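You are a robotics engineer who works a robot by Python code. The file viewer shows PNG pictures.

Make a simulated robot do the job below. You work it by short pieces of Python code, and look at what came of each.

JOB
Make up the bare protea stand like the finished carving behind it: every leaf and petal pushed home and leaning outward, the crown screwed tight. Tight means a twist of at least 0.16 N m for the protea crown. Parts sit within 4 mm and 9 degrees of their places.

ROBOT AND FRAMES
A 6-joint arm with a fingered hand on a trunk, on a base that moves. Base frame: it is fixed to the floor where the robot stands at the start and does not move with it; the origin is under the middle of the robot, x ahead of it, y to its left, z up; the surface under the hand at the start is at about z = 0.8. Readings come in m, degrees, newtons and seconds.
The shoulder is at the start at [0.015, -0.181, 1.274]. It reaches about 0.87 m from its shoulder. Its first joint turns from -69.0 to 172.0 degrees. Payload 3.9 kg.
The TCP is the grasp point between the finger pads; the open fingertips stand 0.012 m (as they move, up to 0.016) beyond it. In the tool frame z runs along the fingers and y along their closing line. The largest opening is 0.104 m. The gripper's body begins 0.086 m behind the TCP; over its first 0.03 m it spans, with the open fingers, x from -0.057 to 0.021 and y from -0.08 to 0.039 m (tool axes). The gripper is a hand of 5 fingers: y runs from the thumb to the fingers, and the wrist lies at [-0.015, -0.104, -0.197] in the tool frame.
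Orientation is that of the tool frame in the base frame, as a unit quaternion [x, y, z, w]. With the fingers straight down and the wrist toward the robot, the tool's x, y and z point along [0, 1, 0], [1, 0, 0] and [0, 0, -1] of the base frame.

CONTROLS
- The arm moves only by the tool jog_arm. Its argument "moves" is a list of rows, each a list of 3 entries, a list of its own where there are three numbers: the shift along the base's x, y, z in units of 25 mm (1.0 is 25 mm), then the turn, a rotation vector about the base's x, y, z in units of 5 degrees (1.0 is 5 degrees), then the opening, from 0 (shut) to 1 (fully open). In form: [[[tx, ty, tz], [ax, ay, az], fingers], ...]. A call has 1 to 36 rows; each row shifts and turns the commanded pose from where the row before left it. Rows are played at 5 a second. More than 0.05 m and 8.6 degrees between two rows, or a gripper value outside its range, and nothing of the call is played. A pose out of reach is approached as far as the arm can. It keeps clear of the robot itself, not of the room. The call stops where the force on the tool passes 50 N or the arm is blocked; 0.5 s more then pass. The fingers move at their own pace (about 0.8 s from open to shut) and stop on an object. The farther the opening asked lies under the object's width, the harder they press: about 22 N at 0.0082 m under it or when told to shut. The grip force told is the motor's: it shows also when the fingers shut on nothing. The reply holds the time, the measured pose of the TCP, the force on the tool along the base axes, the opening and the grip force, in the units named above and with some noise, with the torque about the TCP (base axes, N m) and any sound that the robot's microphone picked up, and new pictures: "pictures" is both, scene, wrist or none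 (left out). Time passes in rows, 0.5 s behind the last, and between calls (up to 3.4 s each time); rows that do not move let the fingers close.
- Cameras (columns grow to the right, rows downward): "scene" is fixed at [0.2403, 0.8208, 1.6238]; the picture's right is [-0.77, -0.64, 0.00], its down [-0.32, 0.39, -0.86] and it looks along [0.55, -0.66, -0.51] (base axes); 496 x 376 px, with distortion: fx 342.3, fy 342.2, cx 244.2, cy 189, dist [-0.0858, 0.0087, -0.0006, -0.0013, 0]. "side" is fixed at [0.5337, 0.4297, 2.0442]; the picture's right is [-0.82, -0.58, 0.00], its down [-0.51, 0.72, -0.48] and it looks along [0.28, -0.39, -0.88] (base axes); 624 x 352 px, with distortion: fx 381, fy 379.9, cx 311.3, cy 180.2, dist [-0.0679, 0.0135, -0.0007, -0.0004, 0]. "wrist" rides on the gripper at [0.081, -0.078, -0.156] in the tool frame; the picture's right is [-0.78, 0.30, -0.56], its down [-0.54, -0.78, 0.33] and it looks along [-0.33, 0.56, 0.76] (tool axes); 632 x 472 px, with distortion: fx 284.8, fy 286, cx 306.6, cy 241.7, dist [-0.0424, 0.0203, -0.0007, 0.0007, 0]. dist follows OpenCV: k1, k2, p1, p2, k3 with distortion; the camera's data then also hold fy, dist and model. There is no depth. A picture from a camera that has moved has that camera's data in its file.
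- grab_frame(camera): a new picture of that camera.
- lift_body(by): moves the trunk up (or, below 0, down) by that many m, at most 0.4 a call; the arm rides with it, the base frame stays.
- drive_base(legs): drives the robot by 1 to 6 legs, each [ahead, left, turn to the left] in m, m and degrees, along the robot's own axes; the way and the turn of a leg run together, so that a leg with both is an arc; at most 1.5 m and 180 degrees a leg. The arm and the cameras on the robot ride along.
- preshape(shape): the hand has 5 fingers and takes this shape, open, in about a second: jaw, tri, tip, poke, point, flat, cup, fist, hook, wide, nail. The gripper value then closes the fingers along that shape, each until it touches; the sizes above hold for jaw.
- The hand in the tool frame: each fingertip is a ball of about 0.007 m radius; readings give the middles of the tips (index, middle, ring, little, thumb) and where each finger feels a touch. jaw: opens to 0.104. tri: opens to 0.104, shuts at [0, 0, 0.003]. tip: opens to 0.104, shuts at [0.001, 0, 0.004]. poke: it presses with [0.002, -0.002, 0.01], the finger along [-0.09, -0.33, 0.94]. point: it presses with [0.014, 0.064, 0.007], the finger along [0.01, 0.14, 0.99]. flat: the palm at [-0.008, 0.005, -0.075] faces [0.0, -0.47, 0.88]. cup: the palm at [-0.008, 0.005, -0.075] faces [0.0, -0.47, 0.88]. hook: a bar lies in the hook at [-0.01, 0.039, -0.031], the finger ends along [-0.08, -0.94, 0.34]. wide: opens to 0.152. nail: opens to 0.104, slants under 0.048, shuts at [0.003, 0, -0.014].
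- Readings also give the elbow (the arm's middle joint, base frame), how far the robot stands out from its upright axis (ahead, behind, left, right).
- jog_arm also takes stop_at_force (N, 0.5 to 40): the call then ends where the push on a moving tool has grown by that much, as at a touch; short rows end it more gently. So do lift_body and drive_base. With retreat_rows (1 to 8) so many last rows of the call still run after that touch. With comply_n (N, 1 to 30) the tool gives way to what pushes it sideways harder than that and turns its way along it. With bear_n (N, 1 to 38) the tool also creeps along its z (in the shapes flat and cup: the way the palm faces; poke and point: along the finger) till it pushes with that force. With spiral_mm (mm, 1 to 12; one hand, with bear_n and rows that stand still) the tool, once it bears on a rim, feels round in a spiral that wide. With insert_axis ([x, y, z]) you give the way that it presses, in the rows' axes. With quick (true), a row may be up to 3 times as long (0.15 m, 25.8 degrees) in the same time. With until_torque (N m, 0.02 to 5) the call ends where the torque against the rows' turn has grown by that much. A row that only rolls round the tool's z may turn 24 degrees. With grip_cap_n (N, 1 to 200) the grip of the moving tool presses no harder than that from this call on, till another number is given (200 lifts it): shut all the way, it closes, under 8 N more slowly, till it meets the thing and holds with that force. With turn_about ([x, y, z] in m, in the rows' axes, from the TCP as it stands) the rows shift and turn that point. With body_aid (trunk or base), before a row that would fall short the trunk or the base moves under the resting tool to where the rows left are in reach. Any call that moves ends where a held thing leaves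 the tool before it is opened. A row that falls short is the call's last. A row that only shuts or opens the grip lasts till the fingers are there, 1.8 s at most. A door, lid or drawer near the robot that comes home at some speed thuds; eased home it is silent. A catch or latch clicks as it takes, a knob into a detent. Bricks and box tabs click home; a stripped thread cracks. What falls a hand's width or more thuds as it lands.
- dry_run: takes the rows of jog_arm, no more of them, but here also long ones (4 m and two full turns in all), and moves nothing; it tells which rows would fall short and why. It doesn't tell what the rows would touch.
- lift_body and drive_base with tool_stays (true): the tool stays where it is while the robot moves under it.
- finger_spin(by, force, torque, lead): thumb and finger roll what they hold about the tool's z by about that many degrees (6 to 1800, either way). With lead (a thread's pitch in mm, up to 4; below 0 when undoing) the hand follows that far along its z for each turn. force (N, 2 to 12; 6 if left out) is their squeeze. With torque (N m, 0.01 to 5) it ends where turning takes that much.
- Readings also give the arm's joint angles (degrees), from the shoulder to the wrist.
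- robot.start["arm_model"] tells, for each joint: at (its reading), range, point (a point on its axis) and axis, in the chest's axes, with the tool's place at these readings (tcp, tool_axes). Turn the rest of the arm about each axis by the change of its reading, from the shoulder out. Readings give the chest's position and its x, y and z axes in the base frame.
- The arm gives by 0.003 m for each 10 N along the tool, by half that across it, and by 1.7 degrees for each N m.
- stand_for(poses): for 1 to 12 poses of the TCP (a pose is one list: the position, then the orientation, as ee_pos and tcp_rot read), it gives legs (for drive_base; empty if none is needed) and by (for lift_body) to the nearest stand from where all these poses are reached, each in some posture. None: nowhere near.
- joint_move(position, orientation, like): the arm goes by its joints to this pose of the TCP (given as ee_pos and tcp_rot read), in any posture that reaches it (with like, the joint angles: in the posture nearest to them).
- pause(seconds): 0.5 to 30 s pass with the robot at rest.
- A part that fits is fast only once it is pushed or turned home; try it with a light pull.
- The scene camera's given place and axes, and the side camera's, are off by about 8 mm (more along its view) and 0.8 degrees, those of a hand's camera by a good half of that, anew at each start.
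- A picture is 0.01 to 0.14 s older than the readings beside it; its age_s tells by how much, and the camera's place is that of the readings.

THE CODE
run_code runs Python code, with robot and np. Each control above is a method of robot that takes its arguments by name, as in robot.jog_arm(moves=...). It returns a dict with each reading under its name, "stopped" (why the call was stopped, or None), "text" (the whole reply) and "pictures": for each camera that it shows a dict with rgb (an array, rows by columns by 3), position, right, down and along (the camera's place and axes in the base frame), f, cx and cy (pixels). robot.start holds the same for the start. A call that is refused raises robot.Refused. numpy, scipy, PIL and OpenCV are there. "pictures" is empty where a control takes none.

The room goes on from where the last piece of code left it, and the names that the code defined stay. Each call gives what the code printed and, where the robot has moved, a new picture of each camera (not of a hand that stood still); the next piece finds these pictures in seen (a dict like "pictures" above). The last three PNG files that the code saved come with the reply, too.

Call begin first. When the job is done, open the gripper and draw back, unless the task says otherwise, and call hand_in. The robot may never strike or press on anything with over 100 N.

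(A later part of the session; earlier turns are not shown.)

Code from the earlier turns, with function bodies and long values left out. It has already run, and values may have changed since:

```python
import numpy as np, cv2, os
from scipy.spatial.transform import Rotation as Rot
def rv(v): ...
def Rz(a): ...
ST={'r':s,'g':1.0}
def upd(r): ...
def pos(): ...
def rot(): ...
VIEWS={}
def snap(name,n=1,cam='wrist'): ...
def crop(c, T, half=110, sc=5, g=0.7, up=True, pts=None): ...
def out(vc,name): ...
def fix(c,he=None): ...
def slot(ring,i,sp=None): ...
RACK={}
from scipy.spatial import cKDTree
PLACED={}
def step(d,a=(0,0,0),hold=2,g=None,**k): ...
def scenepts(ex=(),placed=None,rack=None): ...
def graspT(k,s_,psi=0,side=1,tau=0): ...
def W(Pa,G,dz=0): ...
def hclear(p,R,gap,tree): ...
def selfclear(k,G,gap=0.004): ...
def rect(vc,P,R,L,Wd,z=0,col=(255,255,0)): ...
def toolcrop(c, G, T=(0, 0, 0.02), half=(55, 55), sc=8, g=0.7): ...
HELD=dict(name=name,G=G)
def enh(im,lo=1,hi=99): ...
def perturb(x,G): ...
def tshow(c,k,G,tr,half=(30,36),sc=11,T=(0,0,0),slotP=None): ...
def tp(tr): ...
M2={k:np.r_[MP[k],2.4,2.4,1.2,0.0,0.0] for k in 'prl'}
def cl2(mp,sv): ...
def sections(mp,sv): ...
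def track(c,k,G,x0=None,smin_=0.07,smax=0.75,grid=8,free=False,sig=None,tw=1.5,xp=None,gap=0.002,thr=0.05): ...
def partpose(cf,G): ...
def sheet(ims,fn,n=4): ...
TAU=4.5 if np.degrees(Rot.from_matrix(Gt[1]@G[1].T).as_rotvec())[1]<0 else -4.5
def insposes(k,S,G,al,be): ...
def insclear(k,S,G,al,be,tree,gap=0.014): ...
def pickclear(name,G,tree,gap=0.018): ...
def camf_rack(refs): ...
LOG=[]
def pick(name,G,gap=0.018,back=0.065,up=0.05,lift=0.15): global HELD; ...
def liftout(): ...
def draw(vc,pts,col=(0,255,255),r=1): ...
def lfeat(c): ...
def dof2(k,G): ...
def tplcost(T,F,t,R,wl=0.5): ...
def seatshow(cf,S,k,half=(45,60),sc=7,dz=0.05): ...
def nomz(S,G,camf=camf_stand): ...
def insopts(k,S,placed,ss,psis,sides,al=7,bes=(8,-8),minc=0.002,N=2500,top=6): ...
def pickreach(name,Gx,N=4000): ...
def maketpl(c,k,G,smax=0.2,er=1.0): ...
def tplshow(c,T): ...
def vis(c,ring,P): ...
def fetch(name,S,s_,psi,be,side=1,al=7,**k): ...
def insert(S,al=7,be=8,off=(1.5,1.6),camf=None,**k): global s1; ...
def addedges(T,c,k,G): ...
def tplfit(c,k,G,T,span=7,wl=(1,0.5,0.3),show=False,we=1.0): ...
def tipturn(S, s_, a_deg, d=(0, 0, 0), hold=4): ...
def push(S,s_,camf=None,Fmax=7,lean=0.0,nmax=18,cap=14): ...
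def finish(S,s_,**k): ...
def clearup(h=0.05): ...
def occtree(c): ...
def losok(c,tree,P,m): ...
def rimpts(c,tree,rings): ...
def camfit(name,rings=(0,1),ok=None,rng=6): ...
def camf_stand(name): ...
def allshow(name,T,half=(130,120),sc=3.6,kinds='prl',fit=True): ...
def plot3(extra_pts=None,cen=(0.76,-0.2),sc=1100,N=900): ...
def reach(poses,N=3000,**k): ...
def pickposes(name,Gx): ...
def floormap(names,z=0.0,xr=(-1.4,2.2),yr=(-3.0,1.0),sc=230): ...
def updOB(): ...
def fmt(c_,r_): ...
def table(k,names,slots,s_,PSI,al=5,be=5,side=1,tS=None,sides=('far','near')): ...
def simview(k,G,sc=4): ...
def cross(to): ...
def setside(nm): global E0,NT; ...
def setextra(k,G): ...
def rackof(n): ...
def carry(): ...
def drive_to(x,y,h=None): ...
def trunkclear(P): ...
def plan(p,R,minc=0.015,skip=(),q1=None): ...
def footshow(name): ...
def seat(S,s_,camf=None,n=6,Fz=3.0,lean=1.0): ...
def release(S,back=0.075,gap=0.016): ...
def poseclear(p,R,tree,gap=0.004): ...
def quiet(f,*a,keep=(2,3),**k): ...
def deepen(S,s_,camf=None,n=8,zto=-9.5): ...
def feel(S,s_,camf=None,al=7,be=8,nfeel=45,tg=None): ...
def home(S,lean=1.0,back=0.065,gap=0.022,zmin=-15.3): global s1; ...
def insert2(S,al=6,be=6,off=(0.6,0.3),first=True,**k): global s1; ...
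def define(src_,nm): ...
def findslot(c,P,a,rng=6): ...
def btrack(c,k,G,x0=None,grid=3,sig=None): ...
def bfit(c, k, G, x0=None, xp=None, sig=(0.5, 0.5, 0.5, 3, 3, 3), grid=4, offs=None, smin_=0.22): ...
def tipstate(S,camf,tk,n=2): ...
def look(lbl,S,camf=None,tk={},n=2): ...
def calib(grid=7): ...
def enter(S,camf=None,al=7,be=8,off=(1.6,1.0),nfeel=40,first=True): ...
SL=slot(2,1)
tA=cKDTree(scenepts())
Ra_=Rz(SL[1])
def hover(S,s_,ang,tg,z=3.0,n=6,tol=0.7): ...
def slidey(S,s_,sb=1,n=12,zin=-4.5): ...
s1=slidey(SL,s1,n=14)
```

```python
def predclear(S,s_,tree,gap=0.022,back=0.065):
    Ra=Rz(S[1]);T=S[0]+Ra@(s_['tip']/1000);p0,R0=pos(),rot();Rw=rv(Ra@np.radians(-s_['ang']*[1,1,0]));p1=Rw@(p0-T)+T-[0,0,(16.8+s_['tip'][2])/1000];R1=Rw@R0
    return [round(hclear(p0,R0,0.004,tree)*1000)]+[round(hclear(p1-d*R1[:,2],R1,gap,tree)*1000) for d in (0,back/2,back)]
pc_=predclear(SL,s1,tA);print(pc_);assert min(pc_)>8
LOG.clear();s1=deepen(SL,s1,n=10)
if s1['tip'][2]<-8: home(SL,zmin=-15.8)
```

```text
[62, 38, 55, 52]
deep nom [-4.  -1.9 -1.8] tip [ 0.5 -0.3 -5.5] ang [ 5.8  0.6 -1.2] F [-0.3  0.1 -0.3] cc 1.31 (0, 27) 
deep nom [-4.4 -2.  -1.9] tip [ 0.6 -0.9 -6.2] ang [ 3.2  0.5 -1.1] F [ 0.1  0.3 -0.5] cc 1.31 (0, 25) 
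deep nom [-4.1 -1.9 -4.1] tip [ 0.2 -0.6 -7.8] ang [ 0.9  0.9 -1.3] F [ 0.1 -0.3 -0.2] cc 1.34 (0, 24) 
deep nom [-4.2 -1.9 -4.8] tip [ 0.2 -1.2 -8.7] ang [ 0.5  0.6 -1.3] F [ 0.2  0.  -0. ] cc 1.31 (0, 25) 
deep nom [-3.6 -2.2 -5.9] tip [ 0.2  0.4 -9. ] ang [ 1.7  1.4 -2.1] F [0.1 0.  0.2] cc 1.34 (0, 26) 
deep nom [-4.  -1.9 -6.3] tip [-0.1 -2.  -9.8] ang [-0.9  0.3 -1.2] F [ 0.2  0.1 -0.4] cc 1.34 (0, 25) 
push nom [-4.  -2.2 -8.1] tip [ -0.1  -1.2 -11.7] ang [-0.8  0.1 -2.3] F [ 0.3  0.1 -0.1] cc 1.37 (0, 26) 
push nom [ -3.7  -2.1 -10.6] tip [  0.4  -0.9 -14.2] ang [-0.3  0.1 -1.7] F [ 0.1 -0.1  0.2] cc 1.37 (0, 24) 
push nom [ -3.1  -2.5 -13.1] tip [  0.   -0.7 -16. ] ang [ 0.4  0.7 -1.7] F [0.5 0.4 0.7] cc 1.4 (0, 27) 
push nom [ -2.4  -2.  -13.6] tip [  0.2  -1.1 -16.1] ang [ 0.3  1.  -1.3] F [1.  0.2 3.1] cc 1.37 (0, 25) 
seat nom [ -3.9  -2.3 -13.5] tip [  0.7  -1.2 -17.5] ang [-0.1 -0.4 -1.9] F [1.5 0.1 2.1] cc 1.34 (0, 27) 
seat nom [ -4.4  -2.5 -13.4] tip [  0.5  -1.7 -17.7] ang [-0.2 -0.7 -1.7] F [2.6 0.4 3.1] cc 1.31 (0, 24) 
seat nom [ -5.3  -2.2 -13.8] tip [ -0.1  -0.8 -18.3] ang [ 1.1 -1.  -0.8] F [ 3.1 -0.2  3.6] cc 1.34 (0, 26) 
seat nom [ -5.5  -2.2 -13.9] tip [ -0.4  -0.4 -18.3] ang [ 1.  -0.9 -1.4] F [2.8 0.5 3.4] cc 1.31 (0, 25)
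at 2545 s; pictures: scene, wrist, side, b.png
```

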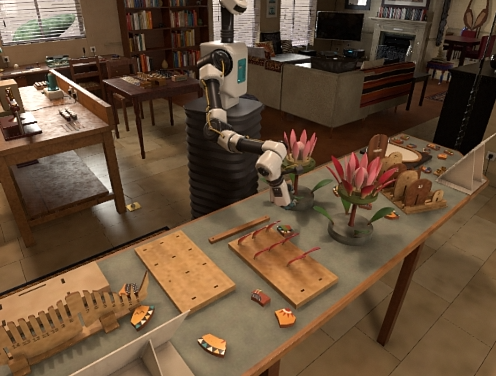

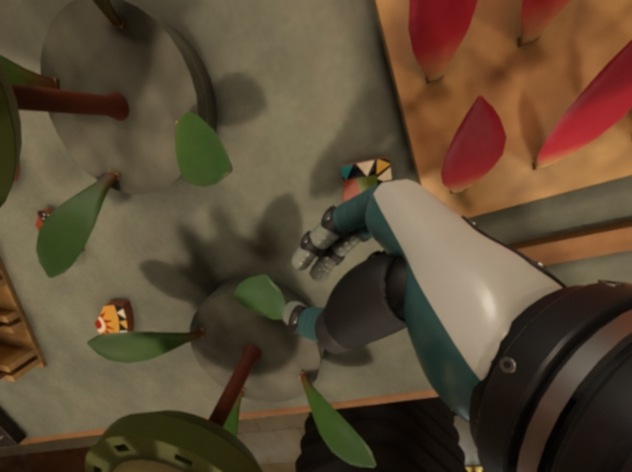

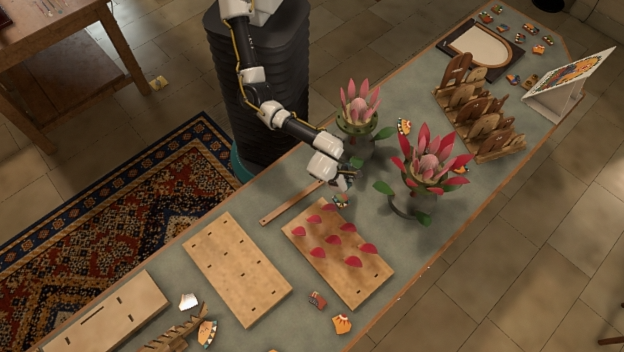

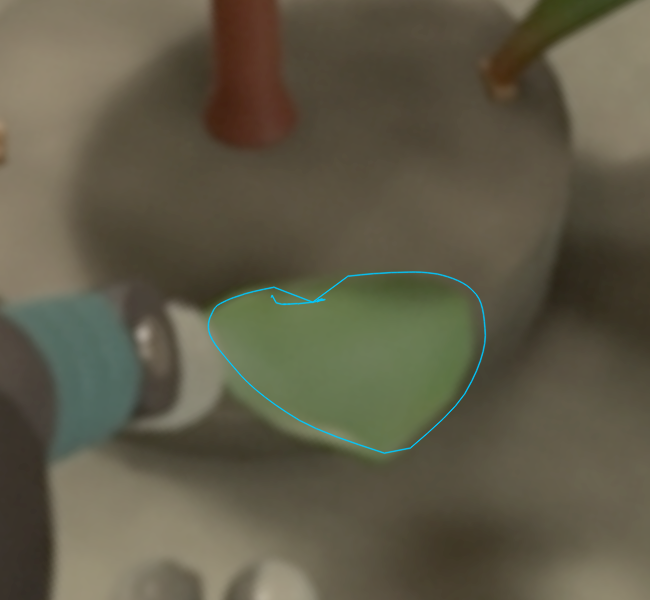

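```python
print(clearup(0.08));HELD['blind']=None
def seqcheck(seq,al=2):
    global RACK,PLACED
    R0_,P0_=dict(RACK),dict(PLACED)
    try:
        for n_,sd,i,s_,psis in seq:
            tR=cKDTree(scenepts([n_]));rk_=RACK[n_];o=[]
            for ps_ in psis:
                g_=graspT('r',s_,ps_,1,TAU);updOB();setside(sd);p_,R_=W(rk_,g_)
                rp=reach([(p_-0.065*R_[:,2]+[0,0,0.03],R_),(p_,R_),(p_+[0,0,0.08],R_)],N=5000);cp=round(pickclear(n_,g_,tR)*1000);setside('far')
                ins=[(be_,round(insclear('r',slot(1,i),g_,al,be_,tR,gap=0.018)*1000),reach(insposes('r',slot(1,i),g_,al,be_),N=5000)) for be_ in (7,-7)]
                print(n_,sd,'slot',i,'s',s_,'psi',ps_,'self',round(selfclear('r',g_)*1000),'pick',cp,rp,'ins',ins)
            RACK.pop(n_);PLACED[n_]=slot(1,i)
    finally: RACK,PLACED=R0_,P0_;updOB();setside('far')
seqcheck([('r2','far',2,0.64,(0,10,20,30)),('r1','far',1,0.64,(10,20,30)),('r0','far',0,0.64,(10,20,30)),('r6','near',6,0.68,(-12,-20)),('r7','near',3,0.72,(-35,-42,-50,-60)),('r3','near',4,0.68,(-15,-25)),('r4','near',5,0.68,(-15,-25)),('r5','near',7,0.68,(-15,-25,-35))])
```

```text
(np.float64(0.03422000012894252), 'ol3')
r2 far slot 2 s 0.64 psi 0 self 9 pick 27 3 ins [(7, 21, 3), (-7, 21, 4)]
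r2 far slot 2 s 0.64 psi 10 self 9 pick 27 5 ins [(7, 21, 8), (-7, 21, 6)]
r2 far slot 2 s 0.64 psi 20 self 9 pick 27 11 ins [(7, 21, 15), (-7, 21, 10)]
r2 far slot 2 s 0.64 psi 30 self 9 pick 27 15 ins [(7, 21, 21), (-7, 21, 16)]
r1 far slot 1 s 0.64 psi 10 self 9 pick 27 4 ins [(7, 21, 11), (-7, 21, 5)]
r1 far slot 1 s 0.64 psi 20 self 9 pick 27 10 ins [(7, 21, 17), (-7, 21, 11)]
r1 far slot 1 s 0.64 psi 30 self 9 pick 27 14 ins [(7, 21, 22), (-7, 21, 16)]
r0 far slot 0 s 0.64 psi 10 self 9 pick 27 1 ins [(7, 21, 9), (-7, 21, 3)]
r0 far slot 0 s 0.64 psi 20 self 9 pick 27 9 ins [(7, 21, 15), (-7, 21, 10)]
r0 far slot 0 s 0.64 psi 30 self 9 pick 27 14 ins [(7, 21, 22), (-7, 21, 13)]
r6 near slot 6 s 0.68 psi -12 self 8 pick 28 16 ins [(7, 25, 5), (-7, 25, 9)]
r6 near slot 6 s 0.68 psi -20 self 4 pick 3 21 ins [(7, 24, 8), (-7, 24, 15)]
r7 near slot 3 s 0.72 psi -35 self 6 pick 26 22 ins [(7, 5, 11), (-7, 5, 11)]
r7 near slot 3 s 0.72 psi -42 self 6 pick 15 -1 ins [(7, 11, 14), (-7, 11, 15)]
r7 near slot 3 s 0.72 psi -50 self 8 pick 4 -1 ins [(7, 17, 19), (-7, 17, 20)]
r7 near slot 3 s 0.72 psi -60 self 10 pick -19 -1 ins [(7, 20, 22), (-7, 20, 22)]
r3 near slot 4 s 0.68 psi -15 self 7 pick -25 17 ins [(7, 25, 9), (-7, 25, 10)]
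r3 near slot 4 s 0.68 psi -25 self 3 pick -33 -1 ins [(7, 24, 12), (-7, 24, 16)]
r4 near slot 5 s 0.68 psi -15 self 7 pick 31 17 ins [(7, 25, 8), (-7, 25, 12)]
r4 near slot 5 s 0.68 psi -25 self 3 pick 4 18 ins [(7, 24, 13), (-7, 24, 18)]
r5 near slot 7 s 0.68 psi -15 self 7 pick 44 17 ins [(7, 25, 4), (-7, 25, 10)]
r5 near slot 7 s 0.68 psi -25 self 3 pick 43 20 ins [(7, 24, 7), (-7, 24, 14)]
r5 near slot 7 s 0.68 psi -35 self 2 pick 42 17 ins [(7, 24, 9), (-7, 24, 19)]
at 2546 s; pictures: scene, wrist, side
```

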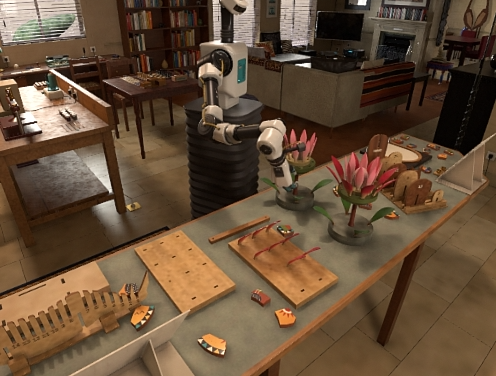

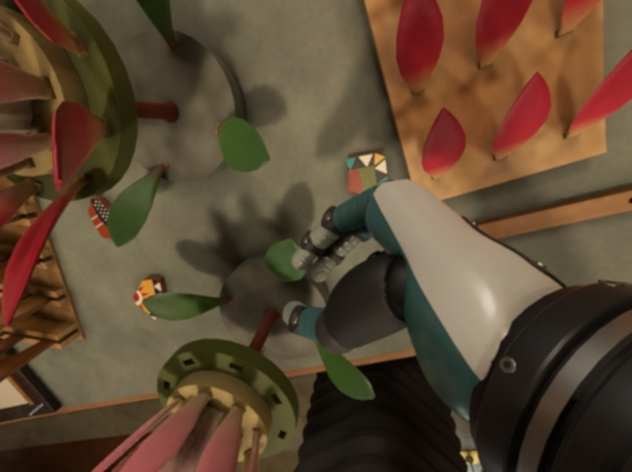

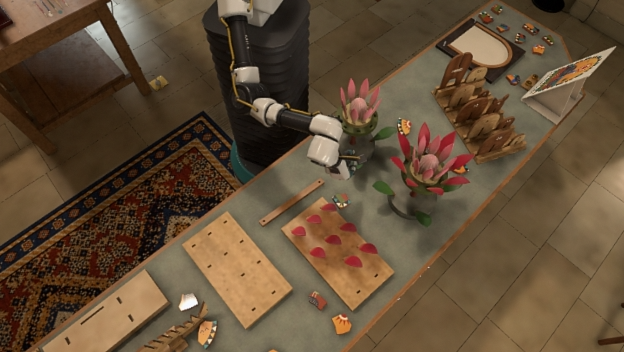

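```python
import inspect,time
t0=time.time()
seqcheck([('r0','far',0,0.64,(20,30)),('r1','far',1,0.64,(20,30)),('r3','near',2,0.68,(5,15,25)),('r2','far',3,0.70,(-40,-50,-60,-70))])
print(time.time()-t0)
ims=[robot.grab_frame(camera=c)['pictures'][c]['rgb'] for c in ('side','scene')]
from PIL import Image
Image.fromarray(cv2.resize(ims[0],None,fx=2,fy=2,interpolation=cv2.INTER_CUBIC)).save('a.png')
```

```text
r0 far slot 0 s 0.64 psi 20 self 9 pick -5 9 ins [(7, 21, 15), (-7, 21, 10)]
r0 far slot 0 s 0.64 psi 30 self 9 pick -9 14 ins [(7, 21, 22), (-7, 21, 13)]
r1 far slot 1 s 0.64 psi 20 self 9 pick -5 10 ins [(7, 21, 17), (-7, 21, 11)]
r1 far slot 1 s 0.64 psi 30 self 9 pick -9 14 ins [(7, 11, 22), (-7, 20, 16)]
r3 near slot 2 s 0.68 psi 5 self 9 pick 12 13 ins [(7, 25, 6), (-7, 25, 4)]
r3 near slot 2 s 0.68 psi 15 self 9 pick 2 11 ins [(7, 25, 10), (-7, 25, 8)]
r3 near slot 2 s 0.68 psi 25 self 9 pick -8 7 ins [(7, 21, 18), (-7, 24, 12)]
r2 far slot 3 s 0.7 psi -40 self 4 pick 26 7 ins [(7, 10, 14), (-7, 10, 14)]
r2 far slot 3 s 0.7 psi -50 self 7 pick 26 9 ins [(7, 18, 19), (-7, 18, 21)]
r2 far slot 3 s 0.7 psi -60 self 10 pick 27 14 ins [(7, 21, 22), (-7, 21, 22)]
r2 far slot 3 s 0.7 psi -70 self 10 pick 28 6 ins [(7, 16, 22), (-7, 22, 22)]
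17.906392812728882
at 2546 s; pictures: a.png
```

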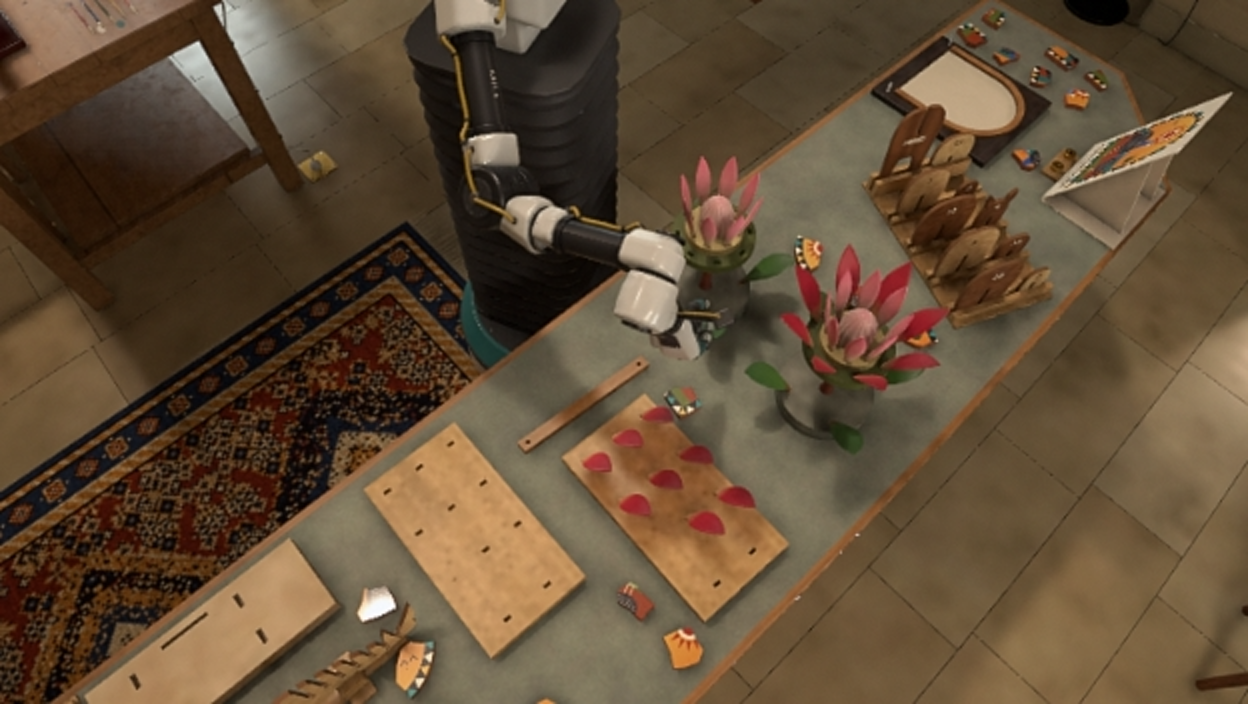

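```python
import types
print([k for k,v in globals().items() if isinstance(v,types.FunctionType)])
t0=time.time()
seqcheck([('r2','far',3,0.68,(-55,-60)),('r1','far',2,0.64,(20,30)),('r0','far',1,0.64,(20,30)),('r3','far',0,0.66,(45,60)),('r6','near',4,0.68,(-12,-25)),('r7','near',5,0.68,(-15,-25,-35)),('r4','near',6,0.68,(-15,-25)),('r5','near',7,0.68,(-15,-25,-35))])
print(time.time()-t0)
```

```text
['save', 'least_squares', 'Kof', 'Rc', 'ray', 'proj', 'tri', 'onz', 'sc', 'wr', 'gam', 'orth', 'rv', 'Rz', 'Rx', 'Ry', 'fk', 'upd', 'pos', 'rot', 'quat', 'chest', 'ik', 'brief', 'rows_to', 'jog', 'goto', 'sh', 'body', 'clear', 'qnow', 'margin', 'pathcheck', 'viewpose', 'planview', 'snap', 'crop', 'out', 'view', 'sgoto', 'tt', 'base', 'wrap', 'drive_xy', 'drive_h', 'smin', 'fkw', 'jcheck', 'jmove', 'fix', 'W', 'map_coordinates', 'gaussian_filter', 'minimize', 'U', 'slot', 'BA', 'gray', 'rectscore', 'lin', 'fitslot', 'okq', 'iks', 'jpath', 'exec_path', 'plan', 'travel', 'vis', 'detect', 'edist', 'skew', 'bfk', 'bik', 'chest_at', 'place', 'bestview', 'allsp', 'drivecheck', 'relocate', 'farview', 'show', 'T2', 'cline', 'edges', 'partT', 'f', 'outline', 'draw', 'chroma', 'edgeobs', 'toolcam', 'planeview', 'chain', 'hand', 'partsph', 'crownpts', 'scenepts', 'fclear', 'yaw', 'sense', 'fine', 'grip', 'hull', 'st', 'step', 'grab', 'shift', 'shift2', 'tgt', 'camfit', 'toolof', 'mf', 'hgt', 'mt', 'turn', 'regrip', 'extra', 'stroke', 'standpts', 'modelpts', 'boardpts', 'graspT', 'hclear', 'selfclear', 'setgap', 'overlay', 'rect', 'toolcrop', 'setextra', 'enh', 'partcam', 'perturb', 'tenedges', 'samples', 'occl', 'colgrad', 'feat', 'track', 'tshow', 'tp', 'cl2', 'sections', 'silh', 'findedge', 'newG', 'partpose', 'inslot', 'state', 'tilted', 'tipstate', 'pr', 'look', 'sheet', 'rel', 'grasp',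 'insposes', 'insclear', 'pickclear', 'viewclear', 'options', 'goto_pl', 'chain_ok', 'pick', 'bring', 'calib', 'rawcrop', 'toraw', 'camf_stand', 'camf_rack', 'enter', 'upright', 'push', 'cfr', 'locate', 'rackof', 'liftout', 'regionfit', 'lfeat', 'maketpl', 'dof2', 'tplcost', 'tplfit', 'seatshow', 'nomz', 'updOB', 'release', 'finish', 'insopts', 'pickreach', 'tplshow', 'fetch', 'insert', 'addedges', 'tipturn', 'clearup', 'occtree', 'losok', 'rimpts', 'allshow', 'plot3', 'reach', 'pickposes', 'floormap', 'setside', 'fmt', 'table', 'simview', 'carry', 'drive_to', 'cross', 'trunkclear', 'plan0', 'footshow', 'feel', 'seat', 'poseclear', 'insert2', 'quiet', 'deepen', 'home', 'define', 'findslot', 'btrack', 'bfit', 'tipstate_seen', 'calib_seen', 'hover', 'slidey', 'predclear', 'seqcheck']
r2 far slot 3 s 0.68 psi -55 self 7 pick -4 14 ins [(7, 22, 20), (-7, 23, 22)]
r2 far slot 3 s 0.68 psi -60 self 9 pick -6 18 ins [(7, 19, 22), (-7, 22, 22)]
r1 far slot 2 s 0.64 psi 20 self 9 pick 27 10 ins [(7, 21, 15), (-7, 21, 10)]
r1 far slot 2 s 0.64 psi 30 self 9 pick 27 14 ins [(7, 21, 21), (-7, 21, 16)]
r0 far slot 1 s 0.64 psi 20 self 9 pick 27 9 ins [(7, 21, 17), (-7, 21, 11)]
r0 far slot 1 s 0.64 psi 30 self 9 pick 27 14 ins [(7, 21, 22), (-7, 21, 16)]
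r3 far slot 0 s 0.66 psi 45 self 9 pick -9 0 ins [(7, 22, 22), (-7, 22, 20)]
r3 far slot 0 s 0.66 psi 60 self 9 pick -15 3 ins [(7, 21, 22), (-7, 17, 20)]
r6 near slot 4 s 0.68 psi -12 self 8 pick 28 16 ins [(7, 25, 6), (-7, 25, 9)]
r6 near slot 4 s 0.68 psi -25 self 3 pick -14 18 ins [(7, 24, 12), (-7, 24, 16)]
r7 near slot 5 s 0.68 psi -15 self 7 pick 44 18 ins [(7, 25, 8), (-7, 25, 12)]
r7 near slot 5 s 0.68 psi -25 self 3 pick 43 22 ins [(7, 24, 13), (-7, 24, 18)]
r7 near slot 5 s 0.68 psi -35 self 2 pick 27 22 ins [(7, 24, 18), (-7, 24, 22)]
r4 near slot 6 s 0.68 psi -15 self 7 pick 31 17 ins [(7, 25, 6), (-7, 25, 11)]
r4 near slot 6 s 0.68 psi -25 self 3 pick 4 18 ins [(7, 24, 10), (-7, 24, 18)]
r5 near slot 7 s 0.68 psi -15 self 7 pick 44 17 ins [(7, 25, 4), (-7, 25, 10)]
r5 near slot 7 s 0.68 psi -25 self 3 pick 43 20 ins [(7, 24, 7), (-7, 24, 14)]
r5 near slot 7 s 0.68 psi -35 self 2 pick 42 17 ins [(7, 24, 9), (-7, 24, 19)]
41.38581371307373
at 2546 s; pictures: none, as the robot has not moved
```

```python
t0=time.time()
seqcheck([('r2','far',2,0.64,(25,)),('r1','far',1,0.64,(25,)),('r0','far',3,0.68,(-50,-60,-70)),('r6','near',4,0.68,(-12,)),('r7','near',5,0.68,(-15,)),('r4','near',6,0.68,(-15,)),('r5','near',7,0.68,(-15,)),('r3','near',0,0.68,(5,15,25))])
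print(time.time()-t0)
```

```text
r2 far slot 2 s 0.64 psi 25 self 9 pick 27 13 ins [(7, 21, 18), (-7, 21, 13)]
r1 far slot 1 s 0.64 psi 25 self 9 pick 27 12 ins [(7, 21, 20), (-7, 21, 13)]
r0 far slot 3 s 0.68 psi -50 self 5 pick -38 -1 ins [(7, 19, 19), (-7, 19, 21)]
r0 far slot 3 s 0.68 psi -60 self 9 pick -28 -1 ins [(7, 19, 22), (-7, 22, 22)]
r0 far slot 3 s 0.68 psi -70 self 10 pick -29 -1 ins [(7, 15, 22), (-7, 21, 22)]
r6 near slot 4 s 0.68 psi -12 self 8 pick 28 16 ins [(7, 25, 6), (-7, 25, 9)]
r7 near slot 5 s 0.68 psi -15 self 7 pick 44 18 ins [(7, 25, 8), (-7, 25, 12)]
r4 near slot 6 s 0.68 psi -15 self 7 pick 31 17 ins [(7, 25, 6), (-7, 25, 11)]
r5 near slot 7 s 0.68 psi -15 self 7 pick 44 17 ins [(7, 25, 4), (-7, 25, 10)]
r3 near slot 0 s 0.68 psi 5 self 9 pick 42 13 ins [(7, 25, 9), (-7, 25, 2)]
r3 near slot 0 s 0.68 psi 15 self 9 pick 44 11 ins [(7, 25, 13), (-7, 25, 6)]
r3 near slot 0 s 0.68 psi 25 self 9 pick 43 7 ins [(7, 21, 19), (-7, 24, 10)]
25.65076184272766
at 2546 s; pictures: none, as the robot has not moved
```

```python
t0=time.time()
seqcheck([('r2','far',3,0.66,(40,50,60,70,80))])
seqcheck([('r2','far',3,0.72,(-40,-45,-50,-55))])
seqcheck([('r2','far',3,0.76,(-40,-45,-50))])
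print(time.time()-t0)
ims=[simview('r',graspT('r',s_,ps_,1,TAU)) for s_,ps_ in [(0.64,25),(0.66,60),(0.68,5),(0.68,15),(0.68,-15),(0.72,-45),(0.68,-60),(0.64,0)]]
out(np.vstack([np.hstack(ims[:4]),np.hstack(ims[4:])]),'a.png')
```

```text
r2 far slot 3 s 0.66 psi 40 self 9 pick 27 19 ins [(7, -1, 20), (-7, -1, 15)]
r2 far slot 3 s 0.66 psi 50 self 9 pick 27 22 ins [(7, 8, 22), (-7, 8, 19)]
r2 far slot 3 s 0.66 psi 60 self 9 pick 28 22 ins [(7, 14, 22), (-7, 13, 22)]
r2 far slot 3 s 0.66 psi 70 self 10 pick 29 22 ins [(7, 19, 22), (-7, 13, 22)]
r2 far slot 3 s 0.66 psi 80 self 10 pick 23 22 ins [(7, 18, 22), (-7, 9, 22)]
r2 far slot 3 s 0.72 psi -40 self 6 pick 12 7 ins [(7, 10, 12), (-7, 10, 13)]
r2 far slot 3 s 0.72 psi -45 self 7 pick 7 7 ins [(7, 14, 16), (-7, 14, 16)]
r2 far slot 3 s 0.72 psi -50 self 8 pick 3 8 ins [(7, 17, 19), (-7, 17, 20)]
r2 far slot 3 s 0.72 psi -55 self 10 pick -1 10 ins [(7, 21, 20), (-7, 21, 22)]
r2 far slot 3 s 0.76 psi -40 self 9 pick 17 7 ins [(7, 10, 11), (-7, 10, 13)]
r2 far slot 3 s 0.76 psi -45 self 9 pick 11 7 ins [(7, 14, 13), (-7, 14, 15)]
r2 far slot 3 s 0.76 psi -50 self 10 pick 7 8 ins [(7, 14, 17), (-7, 14, 17)]
13.626413345336914
at 2546 s; pictures: a.png
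```

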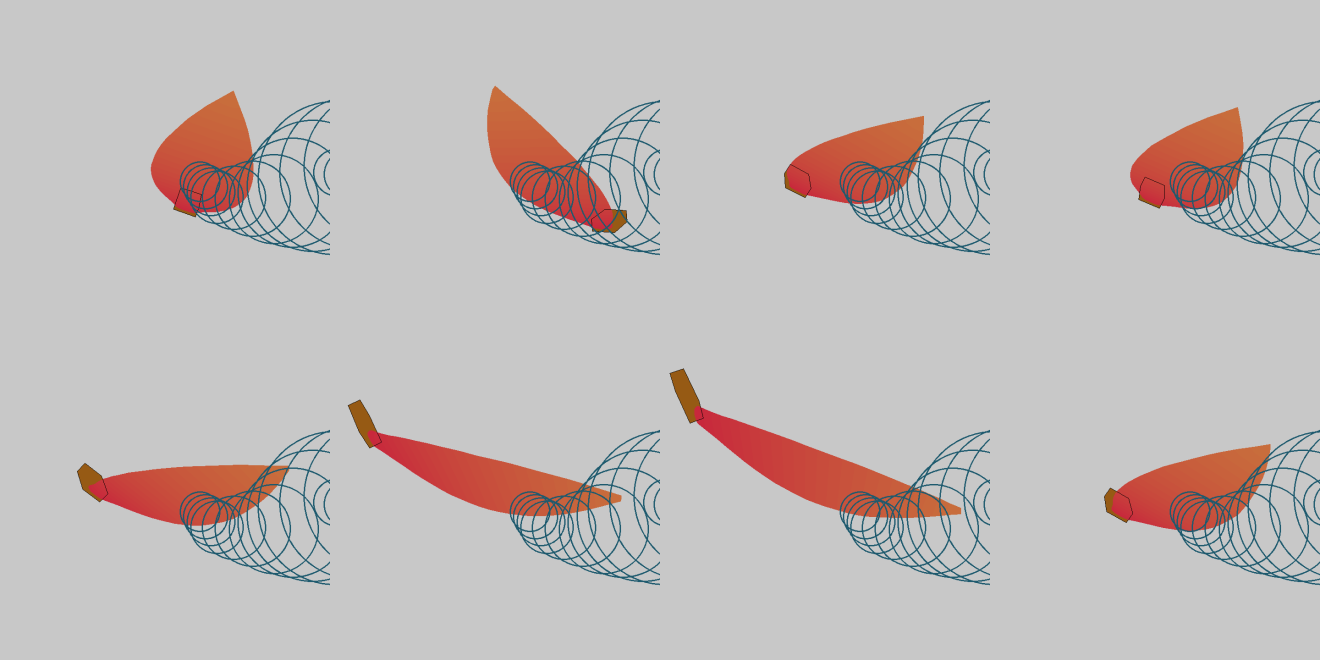

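```python
seqcheck([('r2','far',3,0.73,(-43,))])
setside('far');updOB()
Gx=graspT('r',0.73,-43,1,TAU)
ims=pick('r2',Gx,gap=0.018,up=0.03,lift=0.08);out(np.hstack(ims),'a.png')
```

```text
r2 far slot 3 s 0.73 psi -43 self 8 pick 10 7 ins [(7, 12, 14), (-7, 12, 15)]
base [   1.4025   -0.3232 -153.    ] 1.278 S 7.0
pre 0.2 x [ 1.6 -0.5 -0.1 -0.1  0.4 -1.1] tip [-0.12  0.79  0.58] ten [11.5  5.7 16.3  2.5] 49 0 0.12
at x [ 0.6 -0.3  0.   0.1 -0.4 -0.1] tip [ 1.26 -0.03 -0.36] ten [11.5  5.7 16.3  2.5] 4 0 0.45
grip 8.1 [ 1.84 -0.48  1.73] [[0.0081, 0.0016, 0.0031], [-0.0089, 0.0021, 0.0014], None, None, [-0.0002, -0.0026, 0.0018]]
out [[0.0081, 0.0024, 0.0042], [-0.0093, 0.003, 0.0033], None, None, [-0.0004, -0.0034, 0.0033]]
lifted x [-0.7 -0.   0.4  5.7  4.  -0.2] tip [-6.66  8.73  4.31] ten [11.5  5.7 16.3  2.5] 38 0 0.18
at 2573 s; pictures: scene, wrist, side, a.png
```

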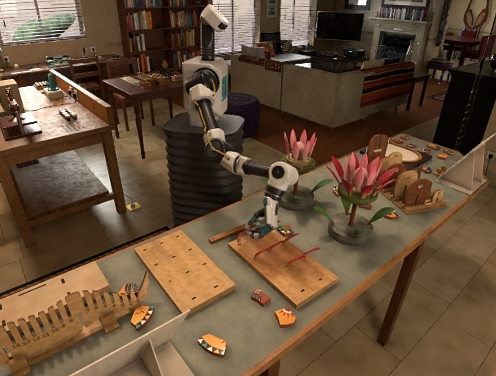

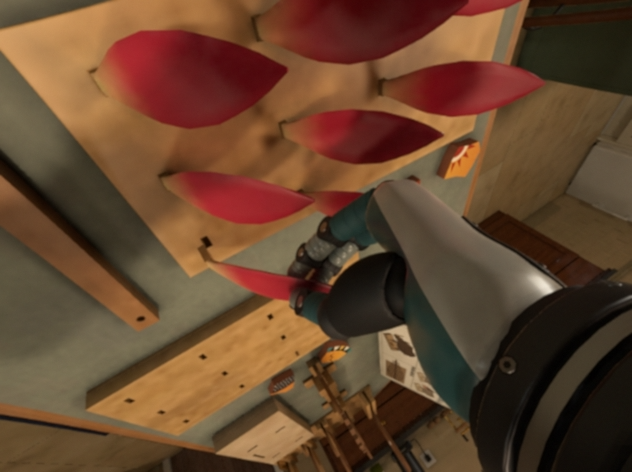

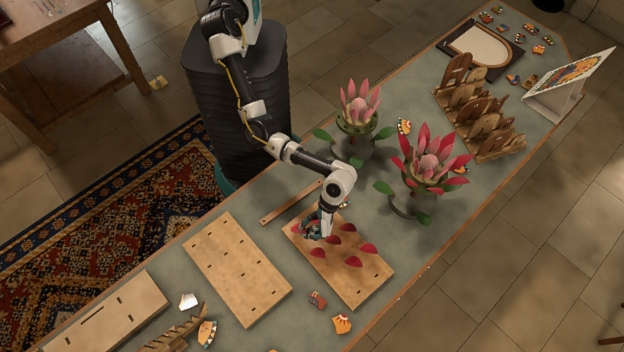

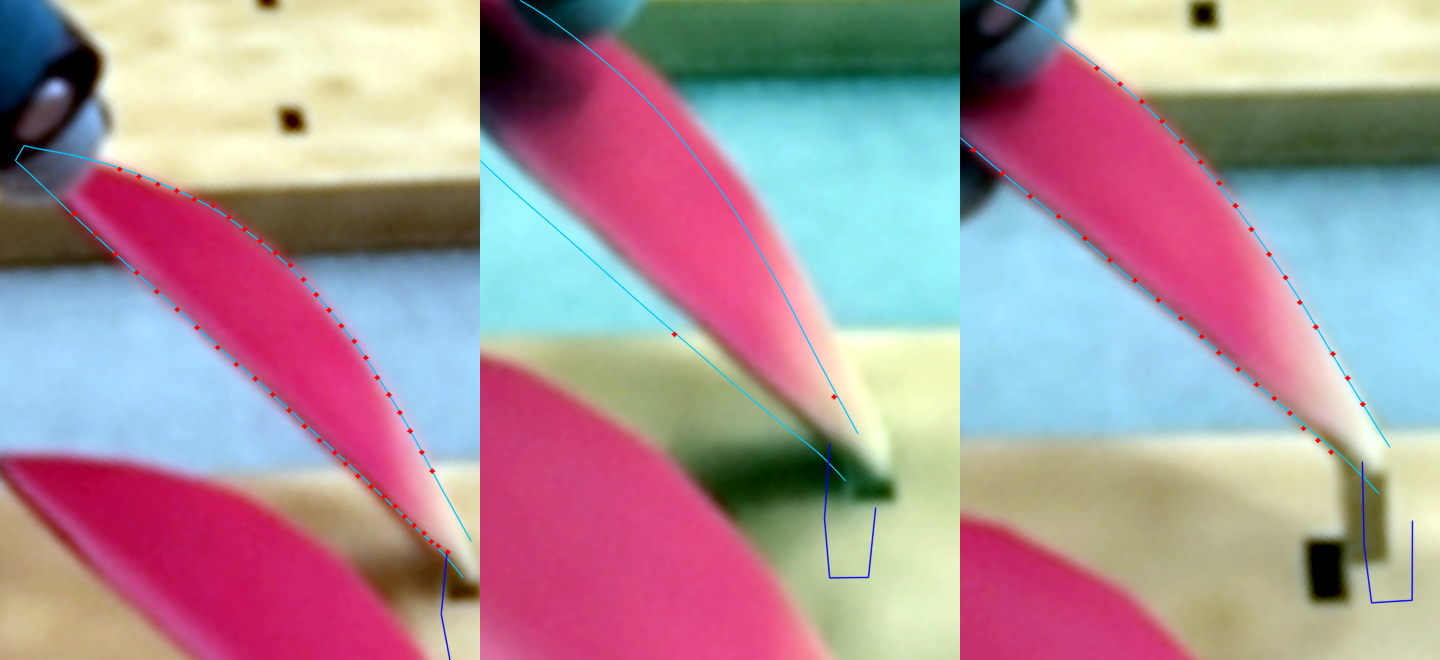

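```python
k,G=HELD['k'],HELD['G']
ims=[]
for nm in ('pk','pkg','pk2'):
    c=VIEWS[nm];best=None
    for x0 in ([0,0,0,0,0,0],[-3,0,2,0,0,0],[0,0,3,0,0,0],[0,3,3,3,3,0],[-2,3,2,4,2,0],[0,0,4,0,3,0],[0,0,4,4,3,0]):
        tr=track(c,k,G,x0=x0,grid=5,tw=2 if nm=='pk2' else 0,smax=0.97,sig=np.array([3,3,3,3,3,1.5]) if nm=='pk2' else np.array([4,4,4,1,1,1]),gap=0.018 if nm=='pk' else 0.003)
        if best is None or tr['n']+2*tr['nt']-20*tr['rms']>best['n']+2*best['nt']-20*best['rms']: best=tr
    print(nm,end=' ');tp(best);ims.append(tshow(c,k,G,best,half=(45,55),sc=6,T=G[0]*0.3))
out(np.hstack(ims),'a.png')
liftout();updOB()
```

```text
pk x [-2.2 -0.1  1.4 -0.2  0.1 -0.3] tip [-2.37 -0.16  1.47] ten [11.5  5.7 16.3  2.5] 41 0 0.11
pkg x [-0.2  1.5  1.2 -0.4  0.6 -0.2] tip [-1.13  1.    1.74] ten [11.5  5.7 16.3  2.5] 40 0 0.14
pk2 x [-1.3 -6.5 -5.6  1.5  2.4  0.6] tip [-4.85 -4.82 -3.48] ten [11.5  5.7 16.3  2.5] 40 18 0.33
up [[0.0083, 0.002, 0.0037], [-0.0096, 0.0021, 0.0025], None, None, [-0.0002, -0.0027, 0.0028]]
at 2574 s; pictures: scene, wrist, side, a.png
```

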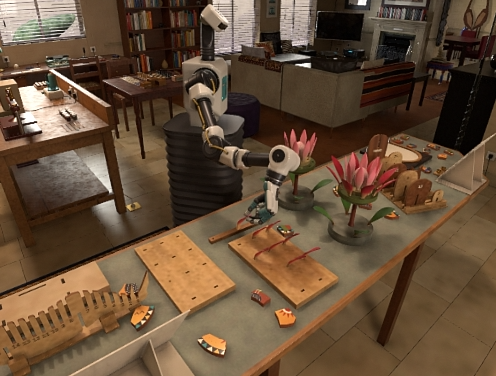

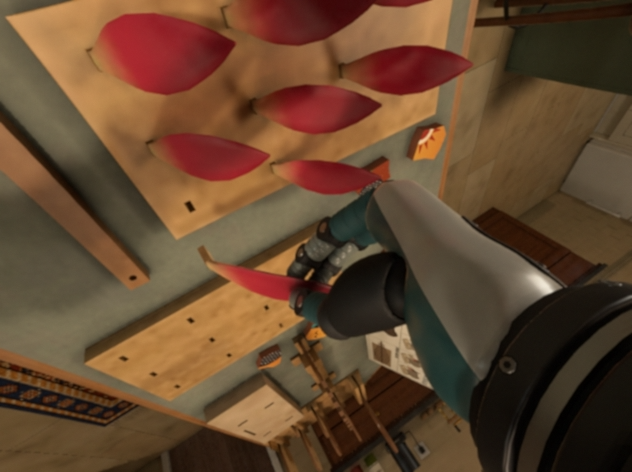

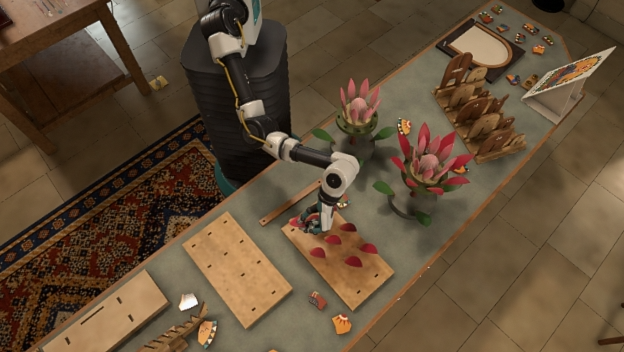

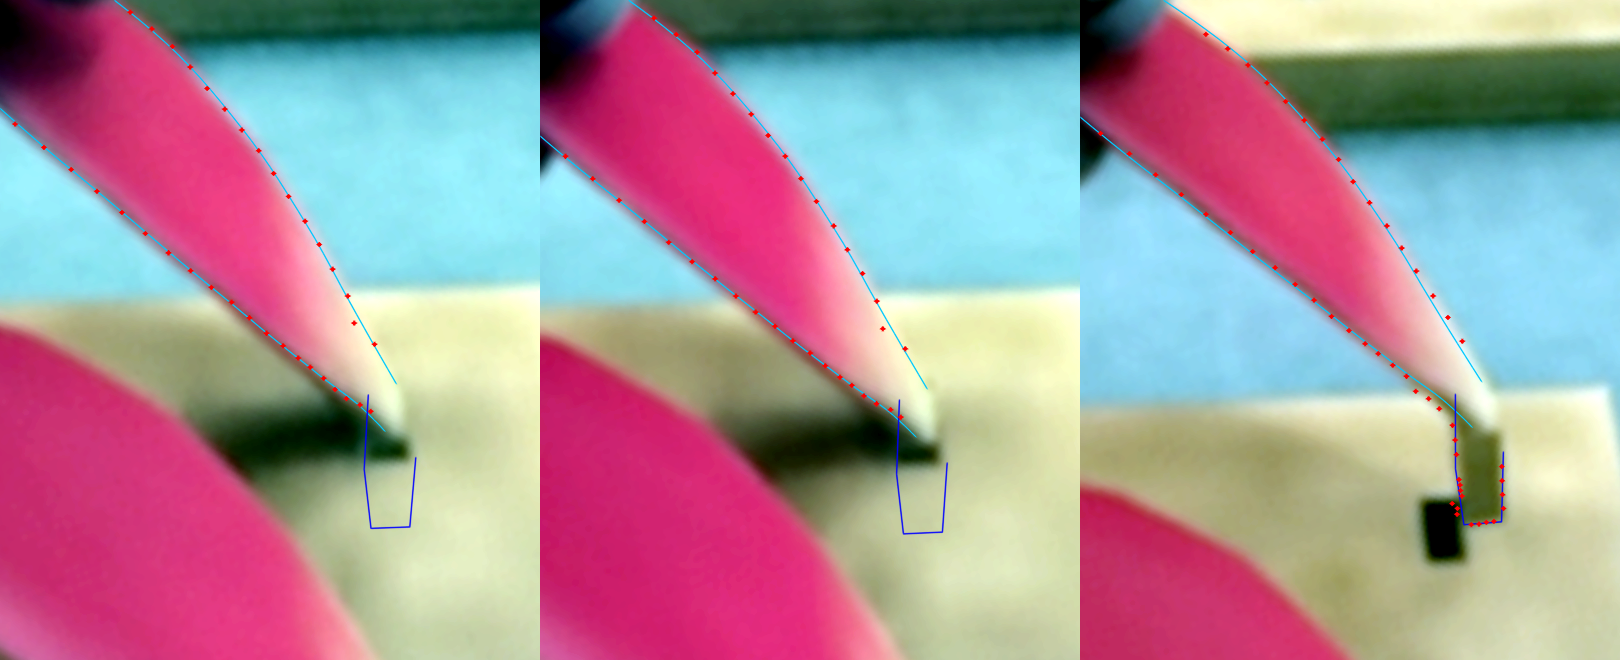

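```python
upd(robot.pause(seconds=1));c=snap('up',5)
P0_,a0_=HELD['rk'];res={}
for nm in ('up','pk2'):
    cf=fix(VIEWS[nm]);Q,sc_=findslot(cf,P0_,a0_,rng=6);res[nm]=(cf,Q);print(nm,np.round((Q-P0_)*1000,1),round(sc_,1),'cam',np.round((cf['position']-P0_)*1000))
Q=res['up'][1];cg=fix(VIEWS['pkg']);Pg,Rg_=partpose(cg,G)
print('slot in nominal part frame at grip',np.round(Rg_.T@(Q-Pg)*1000,1),np.round(np.degrees(Rot.from_matrix(Rg_.T@Rz(a0_)).as_rotvec()),1))
ims=[]
for nm in ('up','pk2','pkg'):
    cf=fix(VIEWS[nm]);vc=crop(cf,Q+[0,0,0.004],(22,22),12);vc['rgb']=enh(vc['rgb']);rect(vc,Q,a0_,0.012,0.006,col=(0,255,0));ims.append(vc['rgb'])
tr=track(c,k,G,grid=7,tw=2,smax=0.97,free=True,sig=np.array([1,1,1,3,3,2]));tp(tr)
out(np.hstack(ims),'a.png');out(np.hstack([tshow(c,k,G,tr,half=(25,30),sc=12,T=(0,0,0)),enh(toolcrop(c,G,half=(25,30),sc=12,T=(0,0,0))['rgb'])]),'b.png');print(M2['r'],M2['p'],M2['l'])
```

```text
up [-0.1 -0.9  0. ] 34.2 cam [ -64. -153.  259.]
pk2 [-0.3 -1.2  0. ] 26.9 cam [ -64. -156.  202.]
slot in nominal part frame at grip [0.  0.3 1.7] [-0.1 -0.2  0. ]
Traceback (most recent call last):
  File "code204", line 9, in <module>
    cf=fix(VIEWS[nm]);vc=crop(cf,Q+[0,0,0.004],(22,22),12);vc['rgb']=enh(vc['rgb']);rect(vc,Q,a0_,0.012,0.006,col=(0,255,0));ims.append(vc['rgb'])
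                                                                                    ~~~~^^^^^^^^^^^^^^^^^^^^^^^^^^^^^^^^^^^^
  File "code64", line 7, in rect
    X=np.array([[sx*Wd/2,sy*L/2,z] for sx,sy in ((1,1),(1,-1),(-1,-1),(-1,1))])@R.T+P
                                                                                ^^^
AttributeError: 'float' object has no attribute 'T'
at 2575 s; pictures: scene, wrist, side
```

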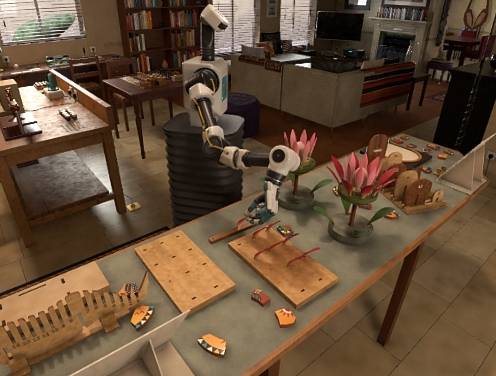

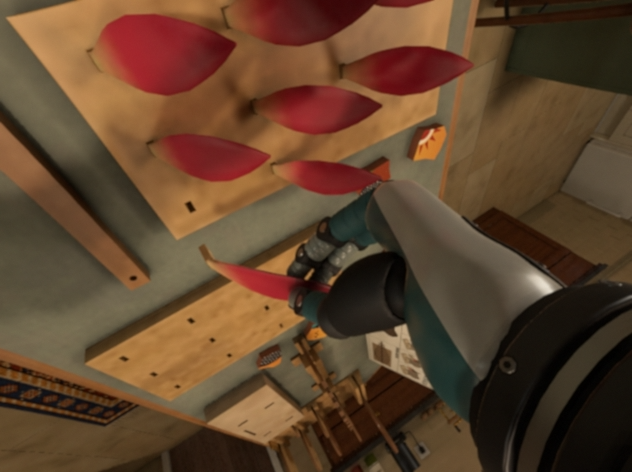

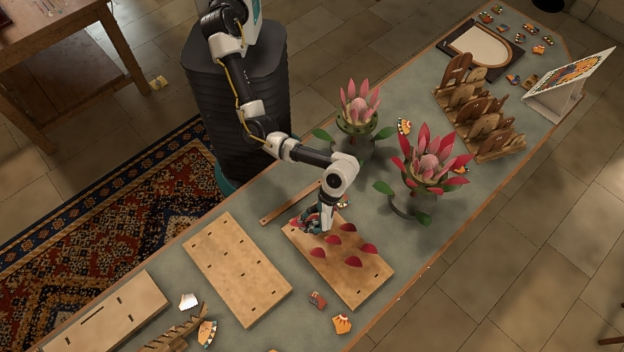

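```python
ims=[]
for nm in ('up','pk2','pkg'):
    cf=fix(VIEWS[nm]);vc=crop(cf,Q+[0,0,0.004],(22,22),12);vc['rgb']=enh(vc['rgb']);rect(vc,Q,Rz(a0_),0.012,0.006,col=(0,255,0));ims.append(vc['rgb'])
tr=track(c,k,G,grid=7,tw=2,smax=0.97,free=True,sig=np.array([1,1,1,3,3,2]));tp(tr)
out(np.hstack(ims),'a.png');out(np.hstack([tshow(c,k,G,tr,half=(25,30),sc=12,T=(0,0,0)),enh(toolcrop(c,G,half=(25,30),sc=12,T=(0,0,0))['rgb'])]),'b.png');print(M2['r'],M2['p'],M2['l']);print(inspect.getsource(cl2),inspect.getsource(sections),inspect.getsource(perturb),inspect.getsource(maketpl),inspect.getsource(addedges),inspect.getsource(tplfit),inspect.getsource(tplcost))
```

```text
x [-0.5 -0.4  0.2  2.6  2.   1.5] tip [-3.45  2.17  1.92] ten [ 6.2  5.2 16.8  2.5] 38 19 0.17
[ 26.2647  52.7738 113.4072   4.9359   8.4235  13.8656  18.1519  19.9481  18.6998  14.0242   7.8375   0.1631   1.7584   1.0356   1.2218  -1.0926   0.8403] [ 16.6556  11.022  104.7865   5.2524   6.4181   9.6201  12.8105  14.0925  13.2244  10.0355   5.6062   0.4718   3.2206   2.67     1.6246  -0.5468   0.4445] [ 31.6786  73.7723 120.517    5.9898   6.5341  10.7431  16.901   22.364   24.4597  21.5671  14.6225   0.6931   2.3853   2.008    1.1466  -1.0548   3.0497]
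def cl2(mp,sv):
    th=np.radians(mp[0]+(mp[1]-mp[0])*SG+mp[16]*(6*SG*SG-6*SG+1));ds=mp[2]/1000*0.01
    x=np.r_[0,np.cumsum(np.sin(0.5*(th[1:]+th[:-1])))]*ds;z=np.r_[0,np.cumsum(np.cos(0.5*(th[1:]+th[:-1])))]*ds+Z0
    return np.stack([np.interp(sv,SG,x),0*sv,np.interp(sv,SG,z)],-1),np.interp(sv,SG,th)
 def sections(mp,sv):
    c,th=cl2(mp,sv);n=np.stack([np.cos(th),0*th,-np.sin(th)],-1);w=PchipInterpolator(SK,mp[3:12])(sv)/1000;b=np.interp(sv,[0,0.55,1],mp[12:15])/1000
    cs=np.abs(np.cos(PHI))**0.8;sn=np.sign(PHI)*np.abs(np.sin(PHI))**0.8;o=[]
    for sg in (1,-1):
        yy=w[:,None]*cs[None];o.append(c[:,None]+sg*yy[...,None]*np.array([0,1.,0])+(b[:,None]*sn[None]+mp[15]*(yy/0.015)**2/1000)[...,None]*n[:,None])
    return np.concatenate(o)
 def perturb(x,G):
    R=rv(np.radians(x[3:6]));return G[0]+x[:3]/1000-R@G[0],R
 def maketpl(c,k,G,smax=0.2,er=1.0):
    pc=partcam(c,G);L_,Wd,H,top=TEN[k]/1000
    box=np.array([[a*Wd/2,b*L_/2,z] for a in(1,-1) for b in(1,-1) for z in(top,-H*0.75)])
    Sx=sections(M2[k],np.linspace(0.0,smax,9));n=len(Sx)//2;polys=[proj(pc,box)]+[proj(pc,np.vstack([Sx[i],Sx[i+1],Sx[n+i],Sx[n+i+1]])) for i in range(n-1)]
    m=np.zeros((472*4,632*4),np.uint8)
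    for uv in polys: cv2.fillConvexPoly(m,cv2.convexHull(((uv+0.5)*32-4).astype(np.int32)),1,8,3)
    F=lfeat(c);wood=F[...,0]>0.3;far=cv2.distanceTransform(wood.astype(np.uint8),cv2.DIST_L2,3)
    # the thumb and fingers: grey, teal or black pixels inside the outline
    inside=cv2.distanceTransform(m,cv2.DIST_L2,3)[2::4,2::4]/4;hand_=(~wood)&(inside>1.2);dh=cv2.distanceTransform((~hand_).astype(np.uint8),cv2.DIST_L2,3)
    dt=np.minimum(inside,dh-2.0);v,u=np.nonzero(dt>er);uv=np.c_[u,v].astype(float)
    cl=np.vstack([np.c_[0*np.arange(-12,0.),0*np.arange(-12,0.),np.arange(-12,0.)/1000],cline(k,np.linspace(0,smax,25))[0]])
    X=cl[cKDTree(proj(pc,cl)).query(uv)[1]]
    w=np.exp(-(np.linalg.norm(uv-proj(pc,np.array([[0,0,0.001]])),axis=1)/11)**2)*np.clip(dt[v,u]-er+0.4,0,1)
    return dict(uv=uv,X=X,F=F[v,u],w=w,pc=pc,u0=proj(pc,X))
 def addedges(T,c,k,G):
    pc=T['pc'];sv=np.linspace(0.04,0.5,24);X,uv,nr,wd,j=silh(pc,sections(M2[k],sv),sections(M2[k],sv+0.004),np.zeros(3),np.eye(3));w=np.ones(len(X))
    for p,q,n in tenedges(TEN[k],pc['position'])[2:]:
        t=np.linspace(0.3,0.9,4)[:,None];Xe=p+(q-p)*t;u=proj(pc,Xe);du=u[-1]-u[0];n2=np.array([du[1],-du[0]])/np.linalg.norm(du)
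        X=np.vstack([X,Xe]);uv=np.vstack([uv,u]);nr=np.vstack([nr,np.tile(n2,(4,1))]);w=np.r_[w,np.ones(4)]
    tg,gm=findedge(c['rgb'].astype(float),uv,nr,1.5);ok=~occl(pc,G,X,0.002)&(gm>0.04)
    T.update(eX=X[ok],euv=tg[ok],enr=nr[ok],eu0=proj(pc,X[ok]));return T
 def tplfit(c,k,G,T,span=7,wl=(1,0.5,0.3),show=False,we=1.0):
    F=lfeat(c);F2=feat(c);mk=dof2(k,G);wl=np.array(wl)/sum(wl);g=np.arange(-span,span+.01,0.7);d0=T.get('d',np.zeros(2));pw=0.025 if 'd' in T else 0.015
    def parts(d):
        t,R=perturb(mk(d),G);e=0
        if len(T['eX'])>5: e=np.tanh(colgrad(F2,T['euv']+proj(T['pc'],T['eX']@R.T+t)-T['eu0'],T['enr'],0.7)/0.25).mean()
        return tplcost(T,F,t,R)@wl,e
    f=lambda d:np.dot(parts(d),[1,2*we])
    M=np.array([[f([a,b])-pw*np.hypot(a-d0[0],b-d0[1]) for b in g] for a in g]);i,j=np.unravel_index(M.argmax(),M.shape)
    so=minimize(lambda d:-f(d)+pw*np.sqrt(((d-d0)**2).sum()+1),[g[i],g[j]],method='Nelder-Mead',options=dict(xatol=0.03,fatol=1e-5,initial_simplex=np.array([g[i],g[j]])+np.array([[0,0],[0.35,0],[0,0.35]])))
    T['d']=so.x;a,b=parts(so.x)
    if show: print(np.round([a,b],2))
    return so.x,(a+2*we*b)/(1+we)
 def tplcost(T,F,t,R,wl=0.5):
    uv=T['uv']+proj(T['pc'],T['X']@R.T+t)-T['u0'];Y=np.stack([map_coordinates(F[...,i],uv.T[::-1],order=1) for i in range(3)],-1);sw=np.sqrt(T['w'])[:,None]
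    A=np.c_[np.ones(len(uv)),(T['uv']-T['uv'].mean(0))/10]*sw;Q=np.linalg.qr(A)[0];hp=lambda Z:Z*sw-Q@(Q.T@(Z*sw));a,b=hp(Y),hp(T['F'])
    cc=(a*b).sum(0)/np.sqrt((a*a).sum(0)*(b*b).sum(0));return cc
at 2575 s; pictures: a.png, b.png
```

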